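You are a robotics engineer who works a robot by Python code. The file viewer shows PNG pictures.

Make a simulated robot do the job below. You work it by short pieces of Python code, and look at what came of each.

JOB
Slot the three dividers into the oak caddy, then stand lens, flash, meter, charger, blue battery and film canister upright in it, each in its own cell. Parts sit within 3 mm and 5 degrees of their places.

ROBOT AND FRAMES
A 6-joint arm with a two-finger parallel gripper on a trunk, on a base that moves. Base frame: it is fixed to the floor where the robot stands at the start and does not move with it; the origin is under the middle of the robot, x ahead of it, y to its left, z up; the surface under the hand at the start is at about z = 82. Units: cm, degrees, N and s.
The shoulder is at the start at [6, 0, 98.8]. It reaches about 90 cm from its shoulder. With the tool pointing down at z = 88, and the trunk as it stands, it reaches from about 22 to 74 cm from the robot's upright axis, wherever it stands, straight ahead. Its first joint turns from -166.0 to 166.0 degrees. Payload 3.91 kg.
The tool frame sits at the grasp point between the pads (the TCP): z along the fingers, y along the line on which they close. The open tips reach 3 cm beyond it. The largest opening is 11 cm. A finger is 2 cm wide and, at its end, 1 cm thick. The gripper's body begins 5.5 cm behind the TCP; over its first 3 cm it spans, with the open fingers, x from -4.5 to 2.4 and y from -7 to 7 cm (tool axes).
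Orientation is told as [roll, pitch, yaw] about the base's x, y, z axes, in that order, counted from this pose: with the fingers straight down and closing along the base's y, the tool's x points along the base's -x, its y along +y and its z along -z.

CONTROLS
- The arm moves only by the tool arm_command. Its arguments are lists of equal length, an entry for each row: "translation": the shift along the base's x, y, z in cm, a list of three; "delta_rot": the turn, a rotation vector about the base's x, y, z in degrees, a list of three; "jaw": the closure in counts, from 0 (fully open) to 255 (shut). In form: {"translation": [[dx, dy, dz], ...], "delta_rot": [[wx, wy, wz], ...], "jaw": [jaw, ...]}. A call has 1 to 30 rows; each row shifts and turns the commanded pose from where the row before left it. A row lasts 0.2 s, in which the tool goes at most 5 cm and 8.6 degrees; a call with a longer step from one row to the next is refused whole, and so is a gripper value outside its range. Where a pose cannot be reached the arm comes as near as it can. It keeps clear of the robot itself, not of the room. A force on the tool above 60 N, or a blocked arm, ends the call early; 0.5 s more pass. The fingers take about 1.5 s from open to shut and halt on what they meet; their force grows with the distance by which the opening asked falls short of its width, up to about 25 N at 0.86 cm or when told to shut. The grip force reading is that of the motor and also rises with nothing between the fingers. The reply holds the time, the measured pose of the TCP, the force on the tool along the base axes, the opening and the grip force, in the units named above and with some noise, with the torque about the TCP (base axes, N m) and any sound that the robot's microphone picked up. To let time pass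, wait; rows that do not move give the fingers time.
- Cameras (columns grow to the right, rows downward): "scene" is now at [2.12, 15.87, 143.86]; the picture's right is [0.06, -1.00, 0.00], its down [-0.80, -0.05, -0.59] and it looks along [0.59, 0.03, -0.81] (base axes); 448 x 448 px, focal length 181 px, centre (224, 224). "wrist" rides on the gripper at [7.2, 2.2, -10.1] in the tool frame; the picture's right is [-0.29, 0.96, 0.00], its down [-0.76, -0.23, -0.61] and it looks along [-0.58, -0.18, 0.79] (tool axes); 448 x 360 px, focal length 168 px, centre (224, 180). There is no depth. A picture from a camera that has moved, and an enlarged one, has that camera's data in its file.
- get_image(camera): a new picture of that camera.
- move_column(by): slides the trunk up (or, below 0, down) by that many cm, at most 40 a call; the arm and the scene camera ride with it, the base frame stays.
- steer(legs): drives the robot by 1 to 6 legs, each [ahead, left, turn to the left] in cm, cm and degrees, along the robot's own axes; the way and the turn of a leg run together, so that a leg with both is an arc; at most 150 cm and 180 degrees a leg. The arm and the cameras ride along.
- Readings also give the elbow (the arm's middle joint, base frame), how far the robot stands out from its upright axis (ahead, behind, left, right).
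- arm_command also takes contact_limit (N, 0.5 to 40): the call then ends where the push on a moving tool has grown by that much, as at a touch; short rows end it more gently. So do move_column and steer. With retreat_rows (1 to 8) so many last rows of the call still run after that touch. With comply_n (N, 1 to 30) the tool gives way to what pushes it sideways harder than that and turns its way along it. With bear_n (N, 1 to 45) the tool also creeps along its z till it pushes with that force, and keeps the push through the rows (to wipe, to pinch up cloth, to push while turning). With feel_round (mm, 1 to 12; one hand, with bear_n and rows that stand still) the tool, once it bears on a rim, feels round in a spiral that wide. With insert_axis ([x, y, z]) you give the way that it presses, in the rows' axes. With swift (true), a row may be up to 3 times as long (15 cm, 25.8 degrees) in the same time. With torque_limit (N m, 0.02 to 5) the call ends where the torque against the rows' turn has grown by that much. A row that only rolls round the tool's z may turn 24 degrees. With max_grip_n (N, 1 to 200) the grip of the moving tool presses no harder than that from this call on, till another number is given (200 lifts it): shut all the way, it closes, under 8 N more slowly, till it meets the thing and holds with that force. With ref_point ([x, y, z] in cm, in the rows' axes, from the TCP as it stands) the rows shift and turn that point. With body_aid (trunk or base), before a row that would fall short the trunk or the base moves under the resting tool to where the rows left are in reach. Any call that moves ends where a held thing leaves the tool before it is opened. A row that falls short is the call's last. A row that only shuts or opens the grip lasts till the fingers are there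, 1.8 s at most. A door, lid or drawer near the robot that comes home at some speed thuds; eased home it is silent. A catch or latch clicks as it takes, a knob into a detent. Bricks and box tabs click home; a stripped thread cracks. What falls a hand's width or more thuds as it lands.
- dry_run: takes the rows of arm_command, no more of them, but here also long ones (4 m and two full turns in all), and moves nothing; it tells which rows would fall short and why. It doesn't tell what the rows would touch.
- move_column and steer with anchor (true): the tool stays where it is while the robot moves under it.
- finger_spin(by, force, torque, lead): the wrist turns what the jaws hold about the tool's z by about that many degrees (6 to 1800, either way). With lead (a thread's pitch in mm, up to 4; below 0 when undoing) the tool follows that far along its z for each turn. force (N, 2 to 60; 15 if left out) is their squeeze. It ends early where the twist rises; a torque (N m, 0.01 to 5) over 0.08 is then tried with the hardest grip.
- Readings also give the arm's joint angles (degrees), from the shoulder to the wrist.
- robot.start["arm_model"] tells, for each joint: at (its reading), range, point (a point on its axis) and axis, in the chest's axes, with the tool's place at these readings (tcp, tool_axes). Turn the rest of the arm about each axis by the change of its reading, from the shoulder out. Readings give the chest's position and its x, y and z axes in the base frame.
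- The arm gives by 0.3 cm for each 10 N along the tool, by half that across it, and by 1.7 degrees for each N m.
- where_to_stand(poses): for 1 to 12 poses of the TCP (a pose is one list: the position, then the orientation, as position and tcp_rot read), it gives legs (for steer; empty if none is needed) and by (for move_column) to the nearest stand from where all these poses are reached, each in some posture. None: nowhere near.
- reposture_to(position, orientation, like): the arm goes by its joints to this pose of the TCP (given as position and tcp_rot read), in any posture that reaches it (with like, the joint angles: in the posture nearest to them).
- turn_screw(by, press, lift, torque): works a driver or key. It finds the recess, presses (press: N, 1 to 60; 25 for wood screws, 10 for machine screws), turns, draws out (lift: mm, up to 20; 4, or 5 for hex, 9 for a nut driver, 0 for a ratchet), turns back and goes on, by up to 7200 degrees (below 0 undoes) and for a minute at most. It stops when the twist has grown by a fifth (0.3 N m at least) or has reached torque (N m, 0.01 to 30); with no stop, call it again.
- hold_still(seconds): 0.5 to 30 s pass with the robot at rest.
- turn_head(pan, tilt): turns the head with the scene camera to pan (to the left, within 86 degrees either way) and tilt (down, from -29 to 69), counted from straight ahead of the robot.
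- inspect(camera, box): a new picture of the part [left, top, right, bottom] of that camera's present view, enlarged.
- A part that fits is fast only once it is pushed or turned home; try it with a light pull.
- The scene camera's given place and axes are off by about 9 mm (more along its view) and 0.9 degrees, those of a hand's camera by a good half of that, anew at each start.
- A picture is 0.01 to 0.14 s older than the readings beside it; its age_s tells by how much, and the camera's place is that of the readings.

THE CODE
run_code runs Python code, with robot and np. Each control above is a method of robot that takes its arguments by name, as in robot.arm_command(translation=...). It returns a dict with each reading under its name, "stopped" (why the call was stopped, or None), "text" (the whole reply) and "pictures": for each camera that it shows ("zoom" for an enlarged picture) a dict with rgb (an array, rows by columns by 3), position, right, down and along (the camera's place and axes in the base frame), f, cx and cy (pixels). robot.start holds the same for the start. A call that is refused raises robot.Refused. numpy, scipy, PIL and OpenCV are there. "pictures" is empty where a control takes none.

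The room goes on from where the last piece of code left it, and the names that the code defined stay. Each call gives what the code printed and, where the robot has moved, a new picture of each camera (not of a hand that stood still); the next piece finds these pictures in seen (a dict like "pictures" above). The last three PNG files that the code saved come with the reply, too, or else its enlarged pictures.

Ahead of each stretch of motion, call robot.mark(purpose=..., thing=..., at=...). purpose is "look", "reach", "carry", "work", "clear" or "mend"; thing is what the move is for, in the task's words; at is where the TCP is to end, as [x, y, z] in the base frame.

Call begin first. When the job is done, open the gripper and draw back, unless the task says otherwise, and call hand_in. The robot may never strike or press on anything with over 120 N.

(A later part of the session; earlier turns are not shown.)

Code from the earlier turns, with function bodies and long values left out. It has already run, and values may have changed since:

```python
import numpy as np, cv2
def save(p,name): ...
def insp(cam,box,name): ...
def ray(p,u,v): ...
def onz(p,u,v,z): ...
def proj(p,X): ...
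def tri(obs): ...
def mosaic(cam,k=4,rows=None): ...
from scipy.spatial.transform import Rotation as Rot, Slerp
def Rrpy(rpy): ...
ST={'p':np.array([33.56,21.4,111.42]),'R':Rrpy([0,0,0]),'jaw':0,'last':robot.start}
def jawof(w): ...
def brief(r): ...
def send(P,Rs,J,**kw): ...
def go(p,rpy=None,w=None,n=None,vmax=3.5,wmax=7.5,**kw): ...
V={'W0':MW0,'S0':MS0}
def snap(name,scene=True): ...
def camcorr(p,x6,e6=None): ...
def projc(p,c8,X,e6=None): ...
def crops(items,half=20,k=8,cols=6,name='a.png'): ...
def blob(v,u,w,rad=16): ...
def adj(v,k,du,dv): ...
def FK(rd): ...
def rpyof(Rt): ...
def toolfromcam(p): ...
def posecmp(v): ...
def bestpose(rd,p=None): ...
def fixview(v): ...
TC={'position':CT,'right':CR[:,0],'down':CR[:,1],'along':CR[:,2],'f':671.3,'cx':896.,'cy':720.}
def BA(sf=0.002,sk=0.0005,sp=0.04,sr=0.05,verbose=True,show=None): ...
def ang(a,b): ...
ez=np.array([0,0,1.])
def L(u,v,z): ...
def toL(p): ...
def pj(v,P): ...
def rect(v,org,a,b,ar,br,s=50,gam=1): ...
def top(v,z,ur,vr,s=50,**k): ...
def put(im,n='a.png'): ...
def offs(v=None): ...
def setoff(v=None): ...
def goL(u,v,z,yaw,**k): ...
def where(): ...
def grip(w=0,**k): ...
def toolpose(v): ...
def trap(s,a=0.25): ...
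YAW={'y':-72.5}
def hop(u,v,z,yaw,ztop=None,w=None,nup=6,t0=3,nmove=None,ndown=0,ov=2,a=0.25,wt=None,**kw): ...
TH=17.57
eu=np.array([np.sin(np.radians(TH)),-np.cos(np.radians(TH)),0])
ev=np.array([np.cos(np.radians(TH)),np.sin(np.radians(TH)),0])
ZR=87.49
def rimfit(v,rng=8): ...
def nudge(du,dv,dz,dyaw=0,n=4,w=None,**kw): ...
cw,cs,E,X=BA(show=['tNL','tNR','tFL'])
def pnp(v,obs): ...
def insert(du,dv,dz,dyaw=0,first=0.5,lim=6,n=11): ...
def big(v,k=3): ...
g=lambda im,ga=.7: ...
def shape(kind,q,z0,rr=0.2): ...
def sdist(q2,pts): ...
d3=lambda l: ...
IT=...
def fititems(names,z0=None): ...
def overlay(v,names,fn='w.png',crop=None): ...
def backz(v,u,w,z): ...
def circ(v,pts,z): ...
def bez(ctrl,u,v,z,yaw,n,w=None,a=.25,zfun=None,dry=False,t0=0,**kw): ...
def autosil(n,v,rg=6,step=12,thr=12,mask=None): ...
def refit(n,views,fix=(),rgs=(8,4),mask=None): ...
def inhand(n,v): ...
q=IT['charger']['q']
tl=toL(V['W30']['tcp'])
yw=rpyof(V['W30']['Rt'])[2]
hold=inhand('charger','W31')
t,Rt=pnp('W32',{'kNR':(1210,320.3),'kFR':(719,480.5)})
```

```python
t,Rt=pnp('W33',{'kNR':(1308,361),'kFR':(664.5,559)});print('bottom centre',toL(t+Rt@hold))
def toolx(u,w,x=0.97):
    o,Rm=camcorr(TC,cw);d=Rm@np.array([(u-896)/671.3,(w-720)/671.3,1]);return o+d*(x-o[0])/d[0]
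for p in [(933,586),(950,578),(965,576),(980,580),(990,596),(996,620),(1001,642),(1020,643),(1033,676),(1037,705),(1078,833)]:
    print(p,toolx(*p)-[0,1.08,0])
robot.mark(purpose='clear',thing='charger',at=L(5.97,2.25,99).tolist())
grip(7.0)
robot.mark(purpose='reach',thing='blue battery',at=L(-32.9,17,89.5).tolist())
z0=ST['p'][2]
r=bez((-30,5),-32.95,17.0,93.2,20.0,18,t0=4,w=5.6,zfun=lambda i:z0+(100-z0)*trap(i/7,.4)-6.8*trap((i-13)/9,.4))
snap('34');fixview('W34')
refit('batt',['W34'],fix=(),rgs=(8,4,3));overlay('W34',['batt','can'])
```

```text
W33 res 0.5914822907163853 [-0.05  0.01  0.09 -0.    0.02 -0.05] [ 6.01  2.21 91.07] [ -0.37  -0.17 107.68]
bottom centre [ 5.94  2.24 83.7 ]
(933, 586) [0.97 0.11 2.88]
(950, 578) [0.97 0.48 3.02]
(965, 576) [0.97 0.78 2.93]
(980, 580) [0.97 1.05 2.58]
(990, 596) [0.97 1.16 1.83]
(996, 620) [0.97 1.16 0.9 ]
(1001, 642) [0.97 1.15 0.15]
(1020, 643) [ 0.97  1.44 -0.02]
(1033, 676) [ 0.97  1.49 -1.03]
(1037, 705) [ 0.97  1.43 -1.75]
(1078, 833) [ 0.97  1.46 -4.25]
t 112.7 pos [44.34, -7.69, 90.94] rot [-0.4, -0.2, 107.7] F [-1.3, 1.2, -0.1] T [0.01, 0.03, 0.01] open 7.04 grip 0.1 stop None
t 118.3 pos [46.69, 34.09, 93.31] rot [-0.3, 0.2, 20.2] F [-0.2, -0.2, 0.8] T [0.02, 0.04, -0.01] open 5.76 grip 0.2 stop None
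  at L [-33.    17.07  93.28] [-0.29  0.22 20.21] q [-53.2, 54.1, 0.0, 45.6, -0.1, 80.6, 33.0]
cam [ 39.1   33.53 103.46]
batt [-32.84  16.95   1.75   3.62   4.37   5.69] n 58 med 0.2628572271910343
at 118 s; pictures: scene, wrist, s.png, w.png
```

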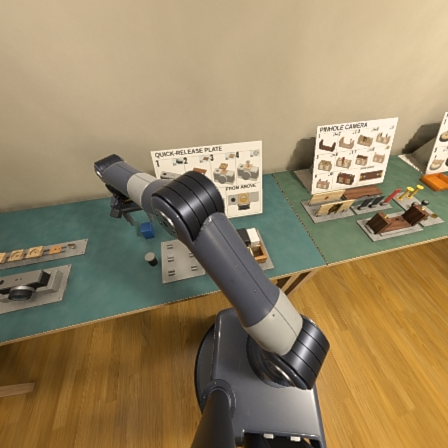

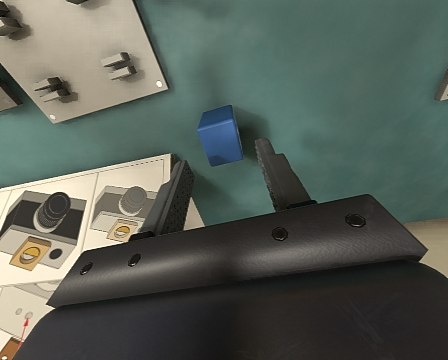

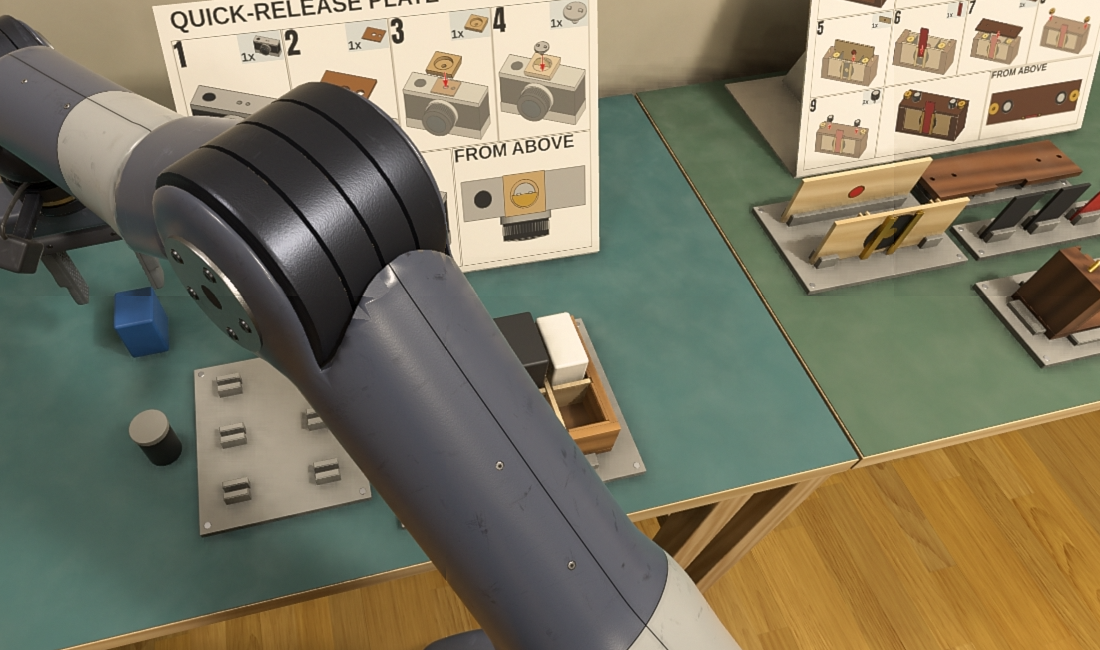

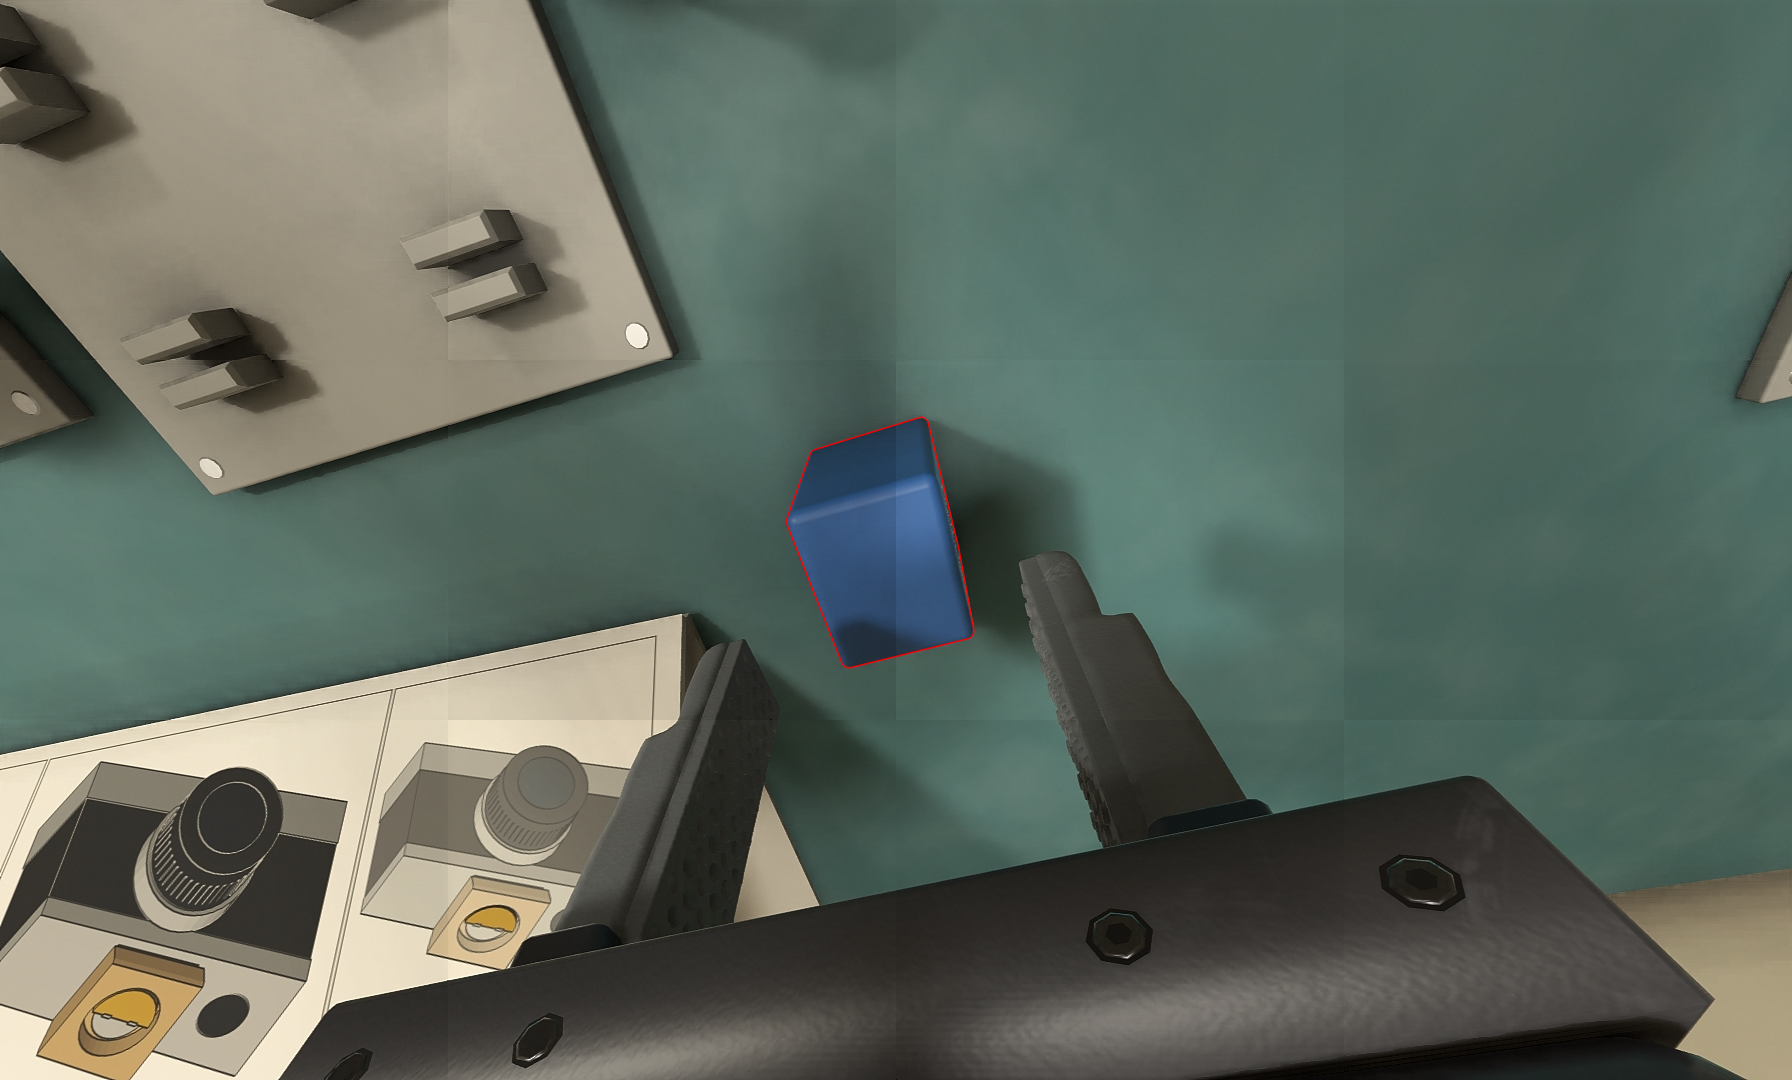

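```python
t,Rt=pnp('W34',{'rFL':blob('W34',637,335,22),'rFR':blob('W34',211,468,20),'in1':(656.5,636),'cFL':(25,403)})
refit('batt',['W34'],fix=(),rgs=(6,3))
q=IT['batt']['q'];tl=toL(t);yw=rpyof(Rt)[2]
r=nudge(q[0]-tl[0]-0.05,q[1]-tl[1],89.62-tl[2],TH+q[2]-yw,n=5,w=5.0)
r=grip(0,max_grip_n=20)
snap('35',scene=False);fixview('W35')
refit('batt',['W35'],fix=(3,4),rgs=(8,4,3));overlay('W35',['batt'])
hold=inhand('batt','W35')
```

```text
W34 res 0.7462403756492222 [-0.04  0.03  0.02  0.01 -0.   -0.04] [-33.04  17.03  93.3 ] [-0.29  0.26 20.23]
batt [-32.88  16.93   1.71   3.62   4.37   5.69] n 58 med 0.2583780410172949
t 119.5 pos [46.48, 33.87, 89.51] rot [-0.5, -0.1, 19.2] F [-0.6, -0.6, -0.4] T [0.0, -0.01, 0.01] open 5.04 grip 0.1 stop None
  at L [-32.88  16.87  89.56] [-0.43 -0.14 19.15] q [-53.3, 55.6, 0.0, 49.3, -0.4, 75.1, 34.3]
t 120.5 pos [46.58, 33.87, 89.58] rot [-0.2, 0.1, 19.2] F [-0.3, -0.2, 0.4] T [0.02, 0.0, 0.01] open 3.66 grip 19.1 stop None
cam [38.99 33.57 99.67]
batt [-32.86  16.96   1.1    3.62   4.37   5.62] n 69 med 0.40217516817074284
hold [-0.05  0.02  7.54] tool [-32.87  16.92  89.55] [-0.25  0.07 19.17] rel yaw -0.4972954419077489
at 121 s; pictures: scene, wrist, w.png
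```

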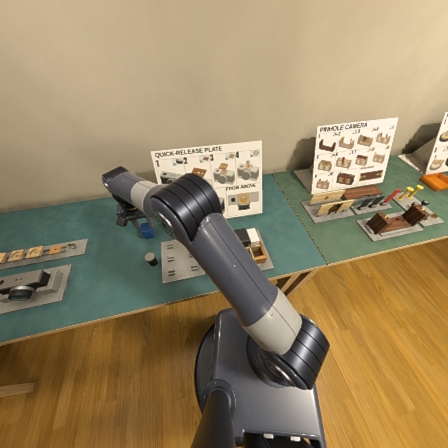

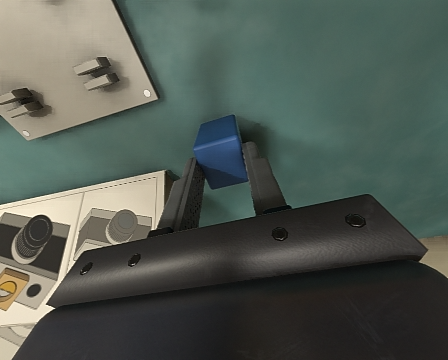

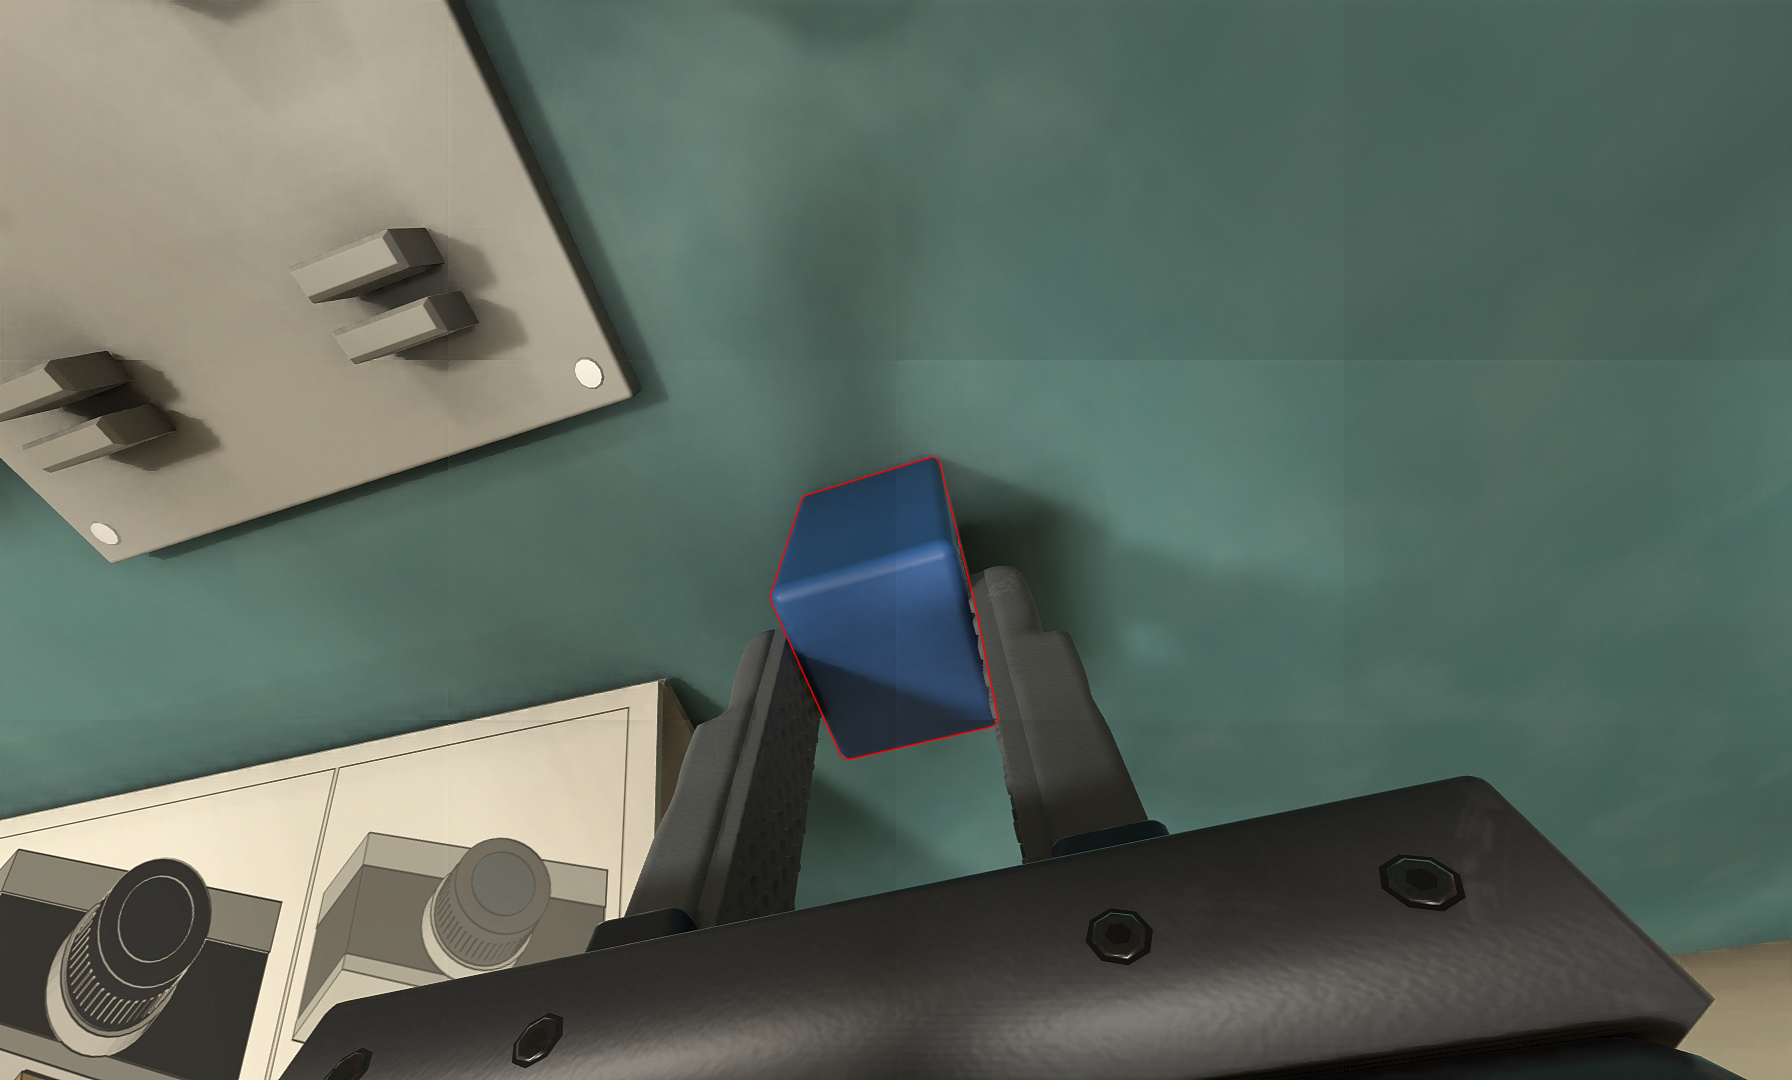

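```python
def hop2(u,v,z,yaw,tilt=0,ztop=None,w=None,nup=6,t0=3,nmove=14,ndown=0,ov=2,a=0.25,wt=None,**kw):
    p0=ST['p'].copy();p1=L(u,v,z);ztop=max(z,p0[2]) if ztop is None else ztop
    y0=YAW['y'];resid=(ST['R']*Rrpy([0,0,y0]).inv()).as_rotvec()
    n=max(nup,t0+nmove+max(0,ndown-ov));i=np.arange(1,n+1)
    e=trap((i-t0)/nmove,a);zz=p0[2]+(ztop-p0[2])*trap(i/nup,.4)+((z-ztop)*trap((i-(n-ndown))/ndown,.4) if ndown else 0)
    P=p0+(p1-p0)*e[:,None];P[:,2]=zz
    j1=ST['jaw'] if w is None else jawof(w);wt=wt or (t0,t0+nmove)
    J=np.round(ST['jaw']+(j1-ST['jaw'])*np.clip((i-wt[0])/(wt[1]-wt[0]),0,1))
    r=send(list(P),[Rot.from_rotvec(resid*(1-x)+eu*np.radians(tilt)*x)*Rrpy([0,0,y0+(yaw-y0)*x]) for x in e],J,**kw);YAW['y']=yaw;where();return r
robot.mark(purpose='carry',thing='blue battery',at=L(1.38,-3.64,91.3).tolist())
r=hop2(1.57,-3.92,96.1,108.0,tilt=4.2,ztop=104.7,nup=11,t0=4,nmove=15,ndown=8,ov=2)
snap('36');fixview('W36');t,Rt=rimfit('W36')
def report(t,Rt):
    print('tilt',np.degrees(np.arcsin(Rt[:,2]@ev)),np.degrees(np.arcsin(Rt[:,2]@eu)),'tcp',toL(t),'bottom centre',toL(t+Rt@hold))
report(t,Rt)
put(top('W36',ZR,(-3,10),(-7,7),70),'t.png')
```

```text
t 126.5 pos [37.02, -5.29, 96.24] rot [-4.2, -0.1, 107.9] F [0.6, -0.5, -1.1] T [-0.03, -0.02, 0.0] open 3.64 grip 18.8 stop None
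  at L [ 1.48 -3.96 96.17] [ -4.2   -0.13 107.98] q [-18.9, 2.2, 0.0, 116.1, 0.1, 57.5, -89.2]
cam [ 36.54 -12.94 106.1 ]
W36 n 68 med 0.6238800799582478 e [ 0.09  0.14 -0.18  0.   -0.   -0.26] tool [ 1.35 -3.76 95.98] [ -4.21  -0.1  107.74] tip4.4 [ 1.34 -3.44 91.59]
tilt 4.207444735023298 -0.1107489651254399 tcp [ 1.35 -3.76 95.98] bottom centre [ 1.29 -3.23 88.46]
at 127 s; pictures: scene, wrist, w.png, s.png, t.png
```

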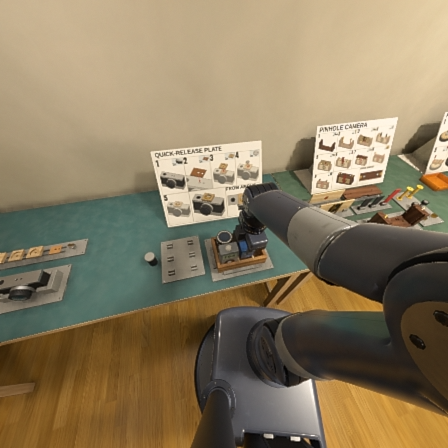

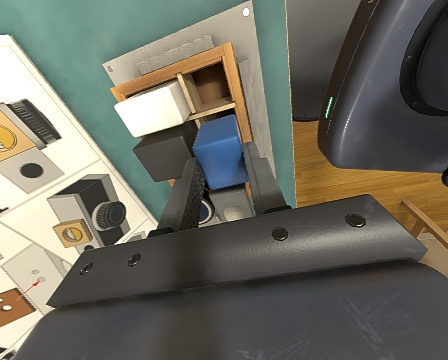

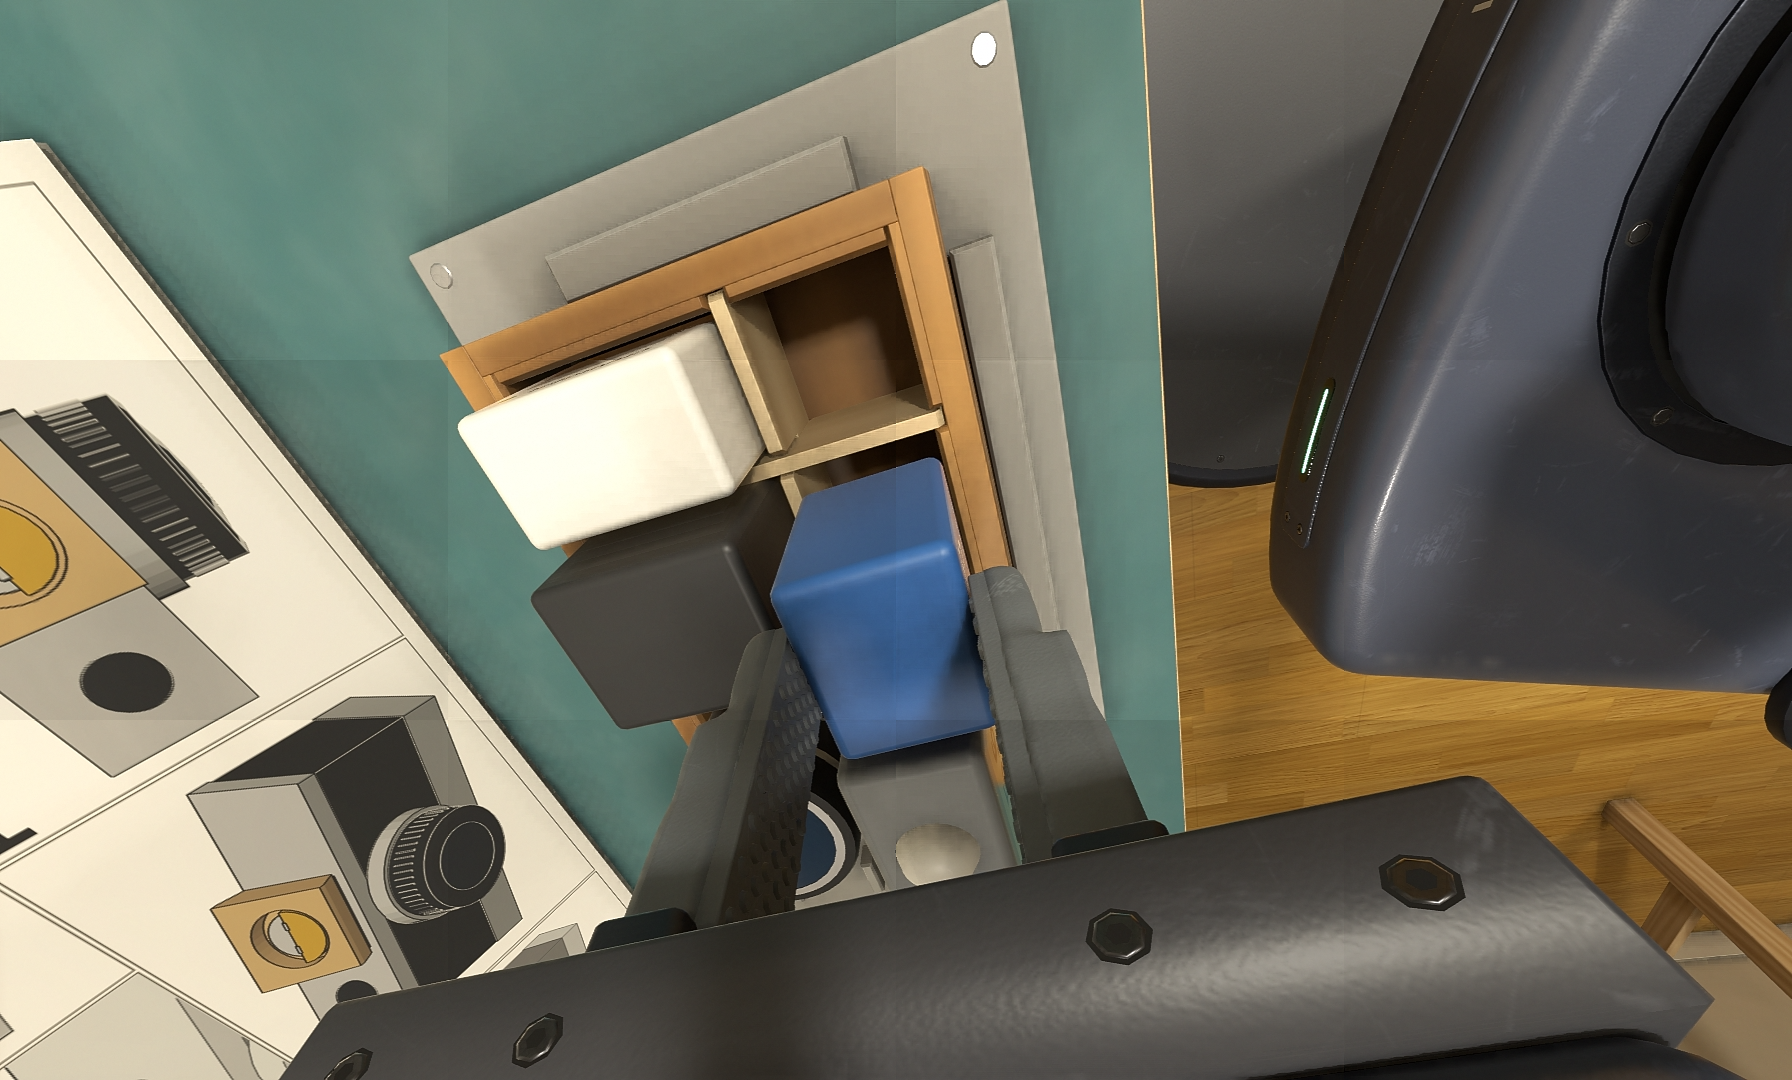

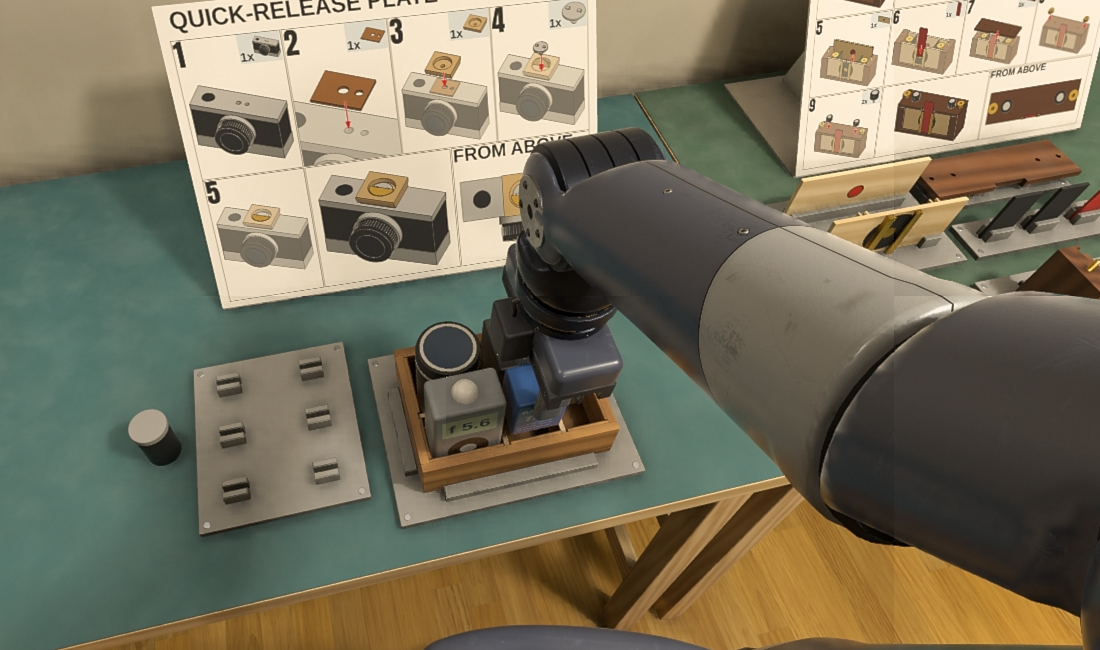

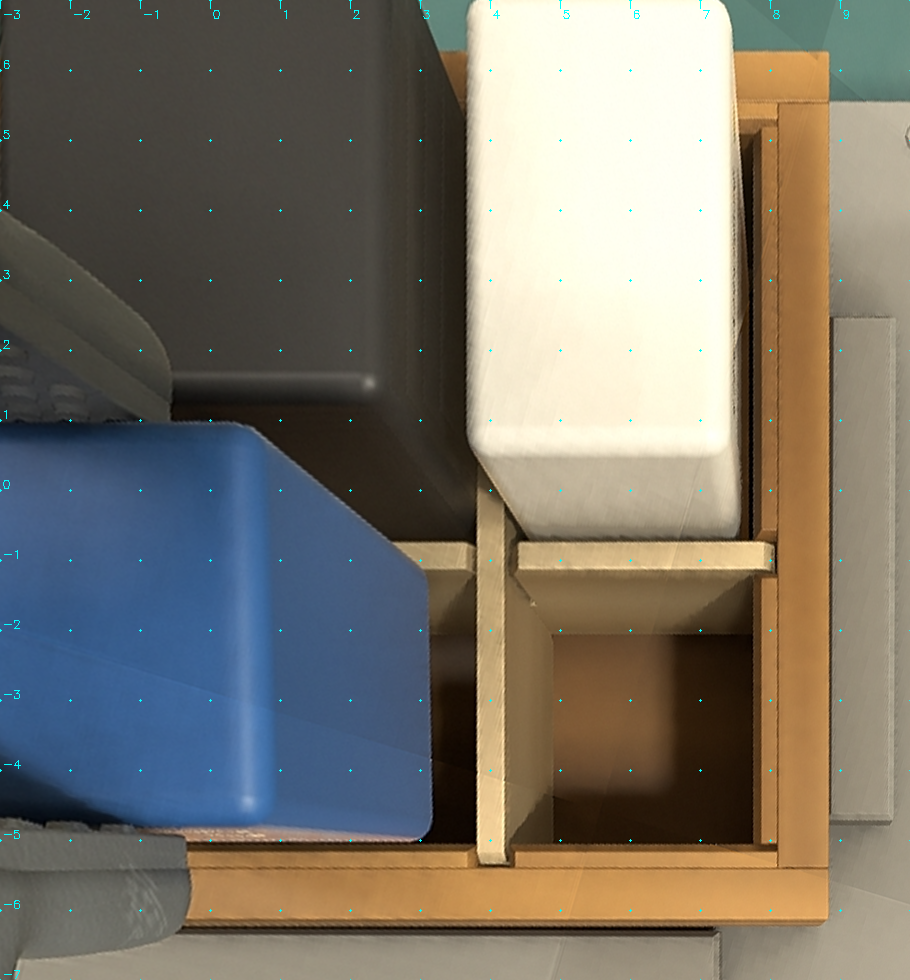

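```python
X['gNR']=L(8.13,-5.51,ZR);X['gFR']=L(8.13,5.52,ZR)
ob={'gNR':pj('W36',L(8.105,-5.38,ZR)),'gFR':pj('W36',L(8.115,5.54,ZR))}
t,Rt=pnp('W36',ob);report(t,Rt)
ZF=83.66
IT['flash'].update(q=np.array([1.47,2.36,0,4.44,5.66,7.73]),z0=ZF);IT['charger'].update(q=np.array([5.94,2.24,90,5.66,3.24,6.6]),z0=ZF)
refit('charger',['W36'],fix=(3,4,5),rgs=(6,3));refit('flash',['W36'],fix=(2,3,4,5),rgs=(6,3),mask=lambda p:p[0]<700 and p[1]>565)
overlay('W36',['flash','charger'],fn='a.png',crop=(400,250,1100,800))
put(top('W36',ZR,(-3,10),(-7,7),70),'t.png')
```

```text
W36 res 0.7184007569983919 [-0.03  0.06  0.    0.01  0.01 -0.05] [ 1.39 -3.93 96.17] [ -4.2   -0.11 107.94]
tilt 4.1995784018306574 -0.1337580848471653 tcp [ 1.39 -3.93 96.17] bottom centre [ 1.32 -3.4  88.65]
charger [ 5.94  2.2  89.97  5.66  3.24  6.6 ] n 50 med 0.21154422105087178
flash [1.49 2.33 0.   4.44 5.66 7.73] n 24 med 0.06769119760124198
at 127 s; pictures: a.png, t.png
```

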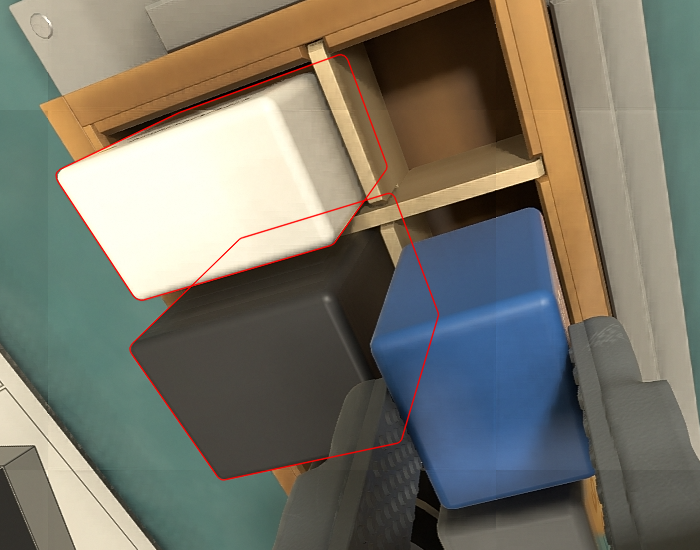

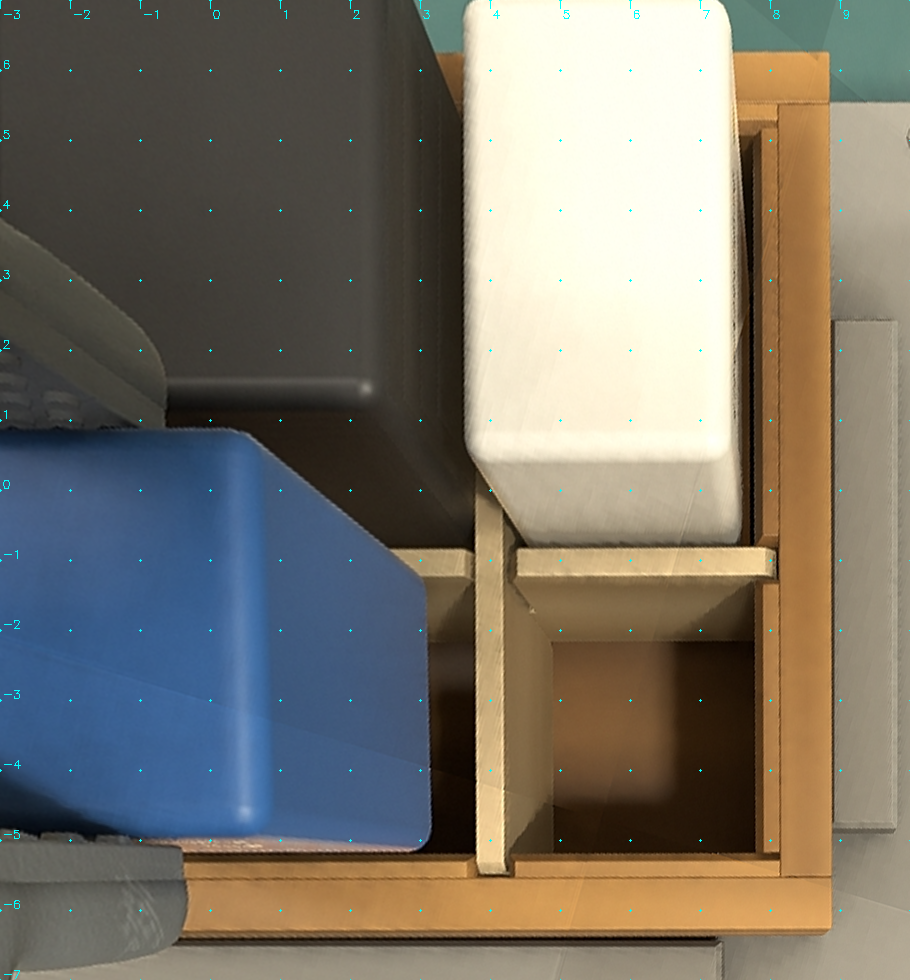

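```python
r=nudge(0.03,0.29,91.27-96.17,0,n=14,contact_limit=5)
snap('37');fixview('W37')
print({k:pj('W37',X[k]) for k in ['gNR','gFR']})
```

```text
t 129.8 pos [37.39, -5.12, 91.29] rot [-4.0, -0.2, 108.0] F [0.0, 0.5, 0.6] T [-0.02, 0.02, -0.02] open 3.64 grip 18.8 stop None
  at L [ 1.47 -3.59 91.27] [ -4.1   -0.21 107.99] q [-18.8, 8.8, 0.0, 120.0, 0.2, 47.0, -89.3]
cam [ 36.7  -12.94 101.25]
{'gNR': array([898.49, 233.37]), 'gFR': array([359.6 , 430.41])}
at 130 s; pictures: scene, wrist, w.png, s.png
```

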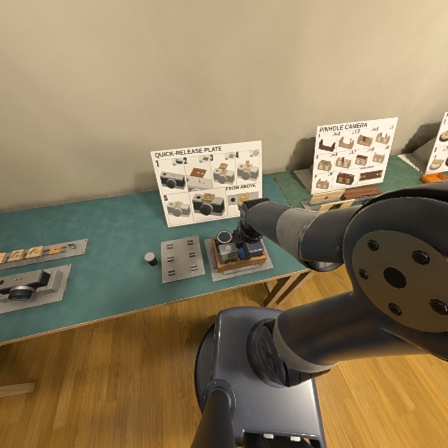

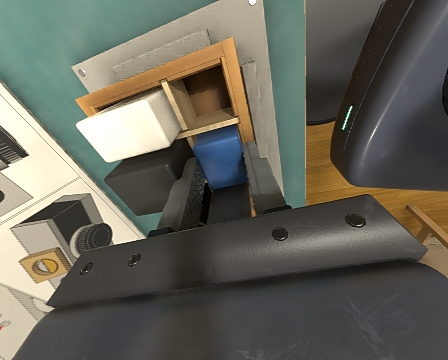

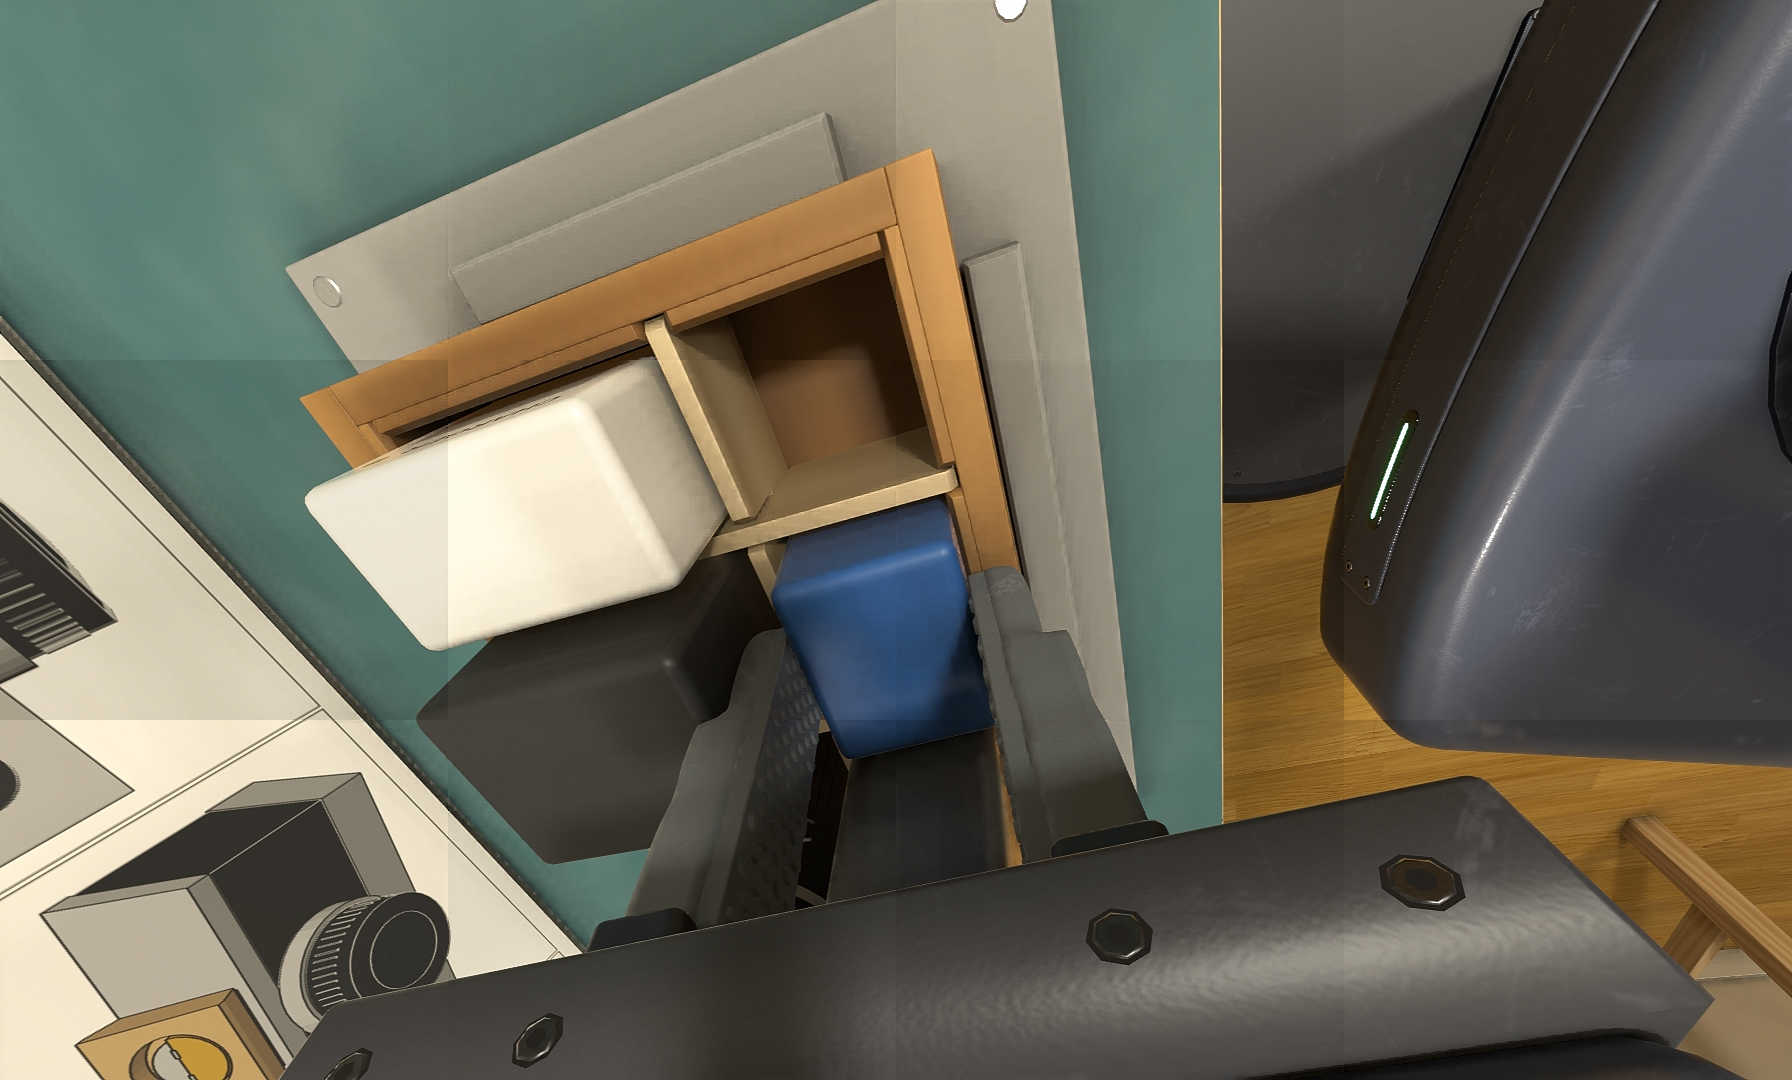

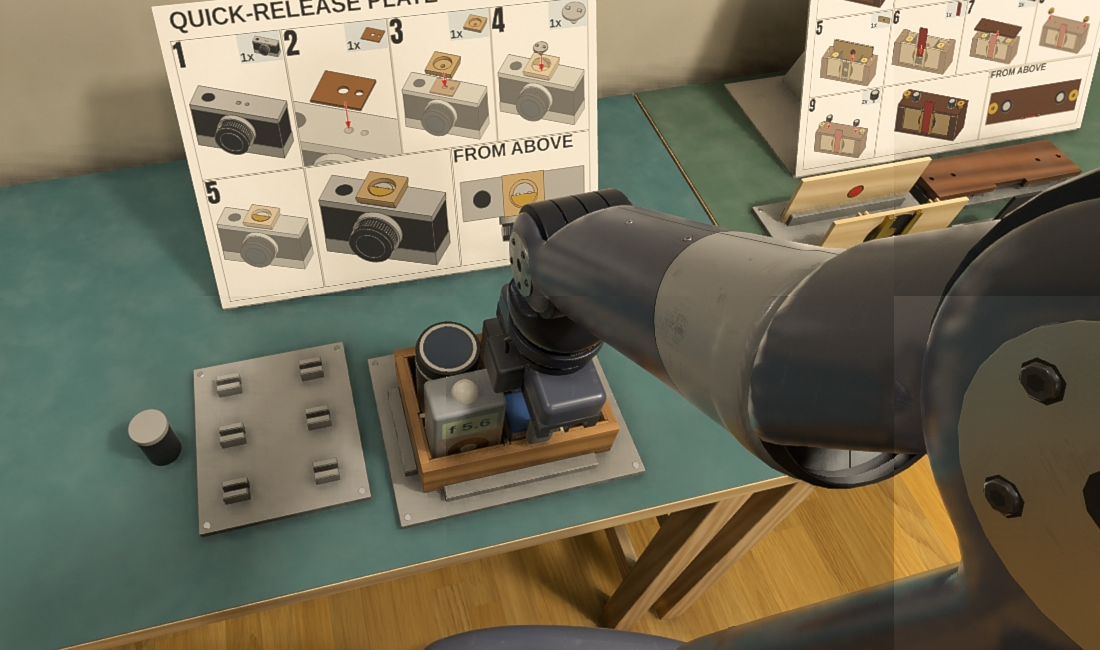

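```python
robot.mark(purpose='clear',thing='blue battery',at=L(1.4,-4.3,100).tolist())
p=ST['p'].copy()
r=send([p-0.06*ev,p-0.1*ev,p-0.1*ev],[ST['R']]*3,[jawof(4.05)]*3);where()
snap('38',scene=False);fixview('W38')
```

```text
t 130.5 pos [37.37, -5.16, 91.33] rot [-4.6, 0.1, 107.9] F [0.6, -1.4, 1.3] T [0.03, -0.05, -0.06] open 4.09 grip 0.1 stop None
  at L [ 1.48 -3.65 91.3 ] [ -4.65   0.03 107.88] q [-19.0, 8.4, 0.0, 120.4, -0.1, 46.5, -88.8]
cam [ 36.62 -12.98 101.24]
at 131 s; pictures: scene, wrist, w.png
```

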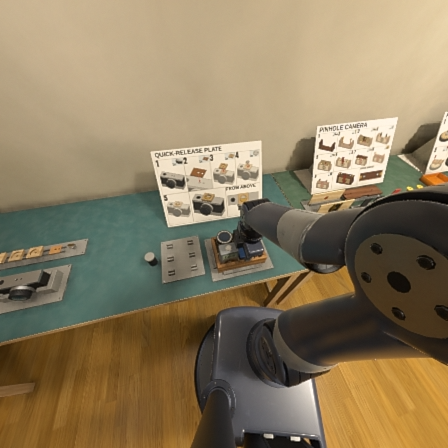

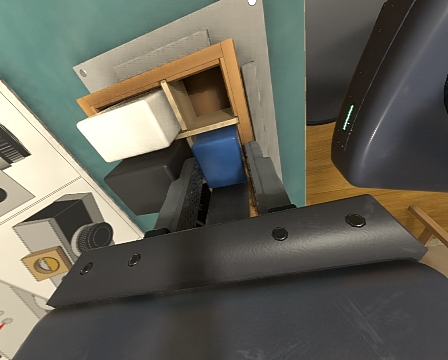

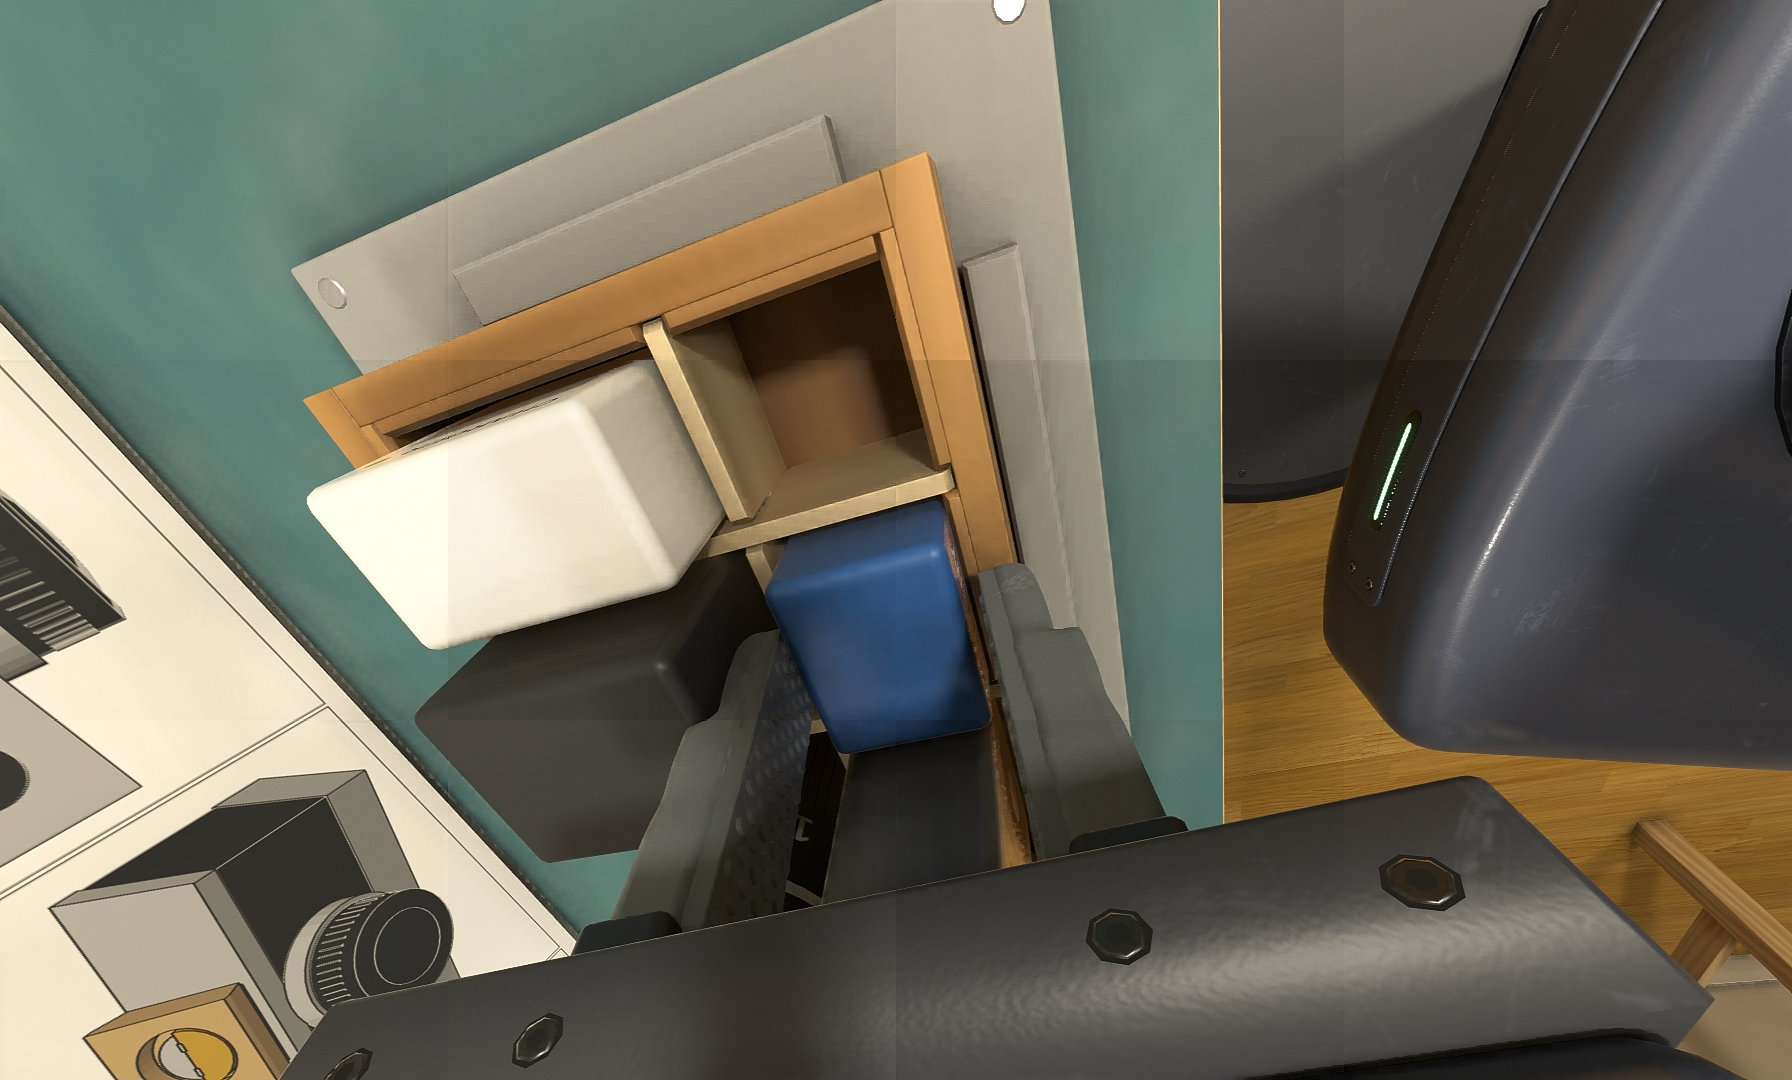

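```python
p=ST['p'].copy();dz=np.array([.2,.5,.9,1.4,2.1,3.2,4.8,6.6,8.0,8.6])
r=send([p+d*ez-0.075*d*ev for d in dz],[ST['R']]*len(dz),[ST['jaw']]*len(dz));where()
snap('39');fixview('W39')
print({k:pj('W39',X[k]) for k in ['gNR','gFR']})
```

```text
t 132.9 pos [36.58, -5.43, 99.97] rot [-4.6, 0.1, 108.0] F [0.6, 0.5, -0.3] T [-0.01, -0.01, 0.02] open 4.04 grip 0.1 stop None
  at L [ 1.54 -4.44 99.89] [ -4.61   0.01 108.  ] q [-18.8, -2.3, 0.0, 112.9, 0.0, 64.8, -89.2]
cam [ 35.93 -13.16 109.8 ]
{'gNR': array([893.3 , 228.05]), 'gFR': array([542.61, 357.18])}
at 133 s; pictures: scene, wrist, w.png, s.png
```

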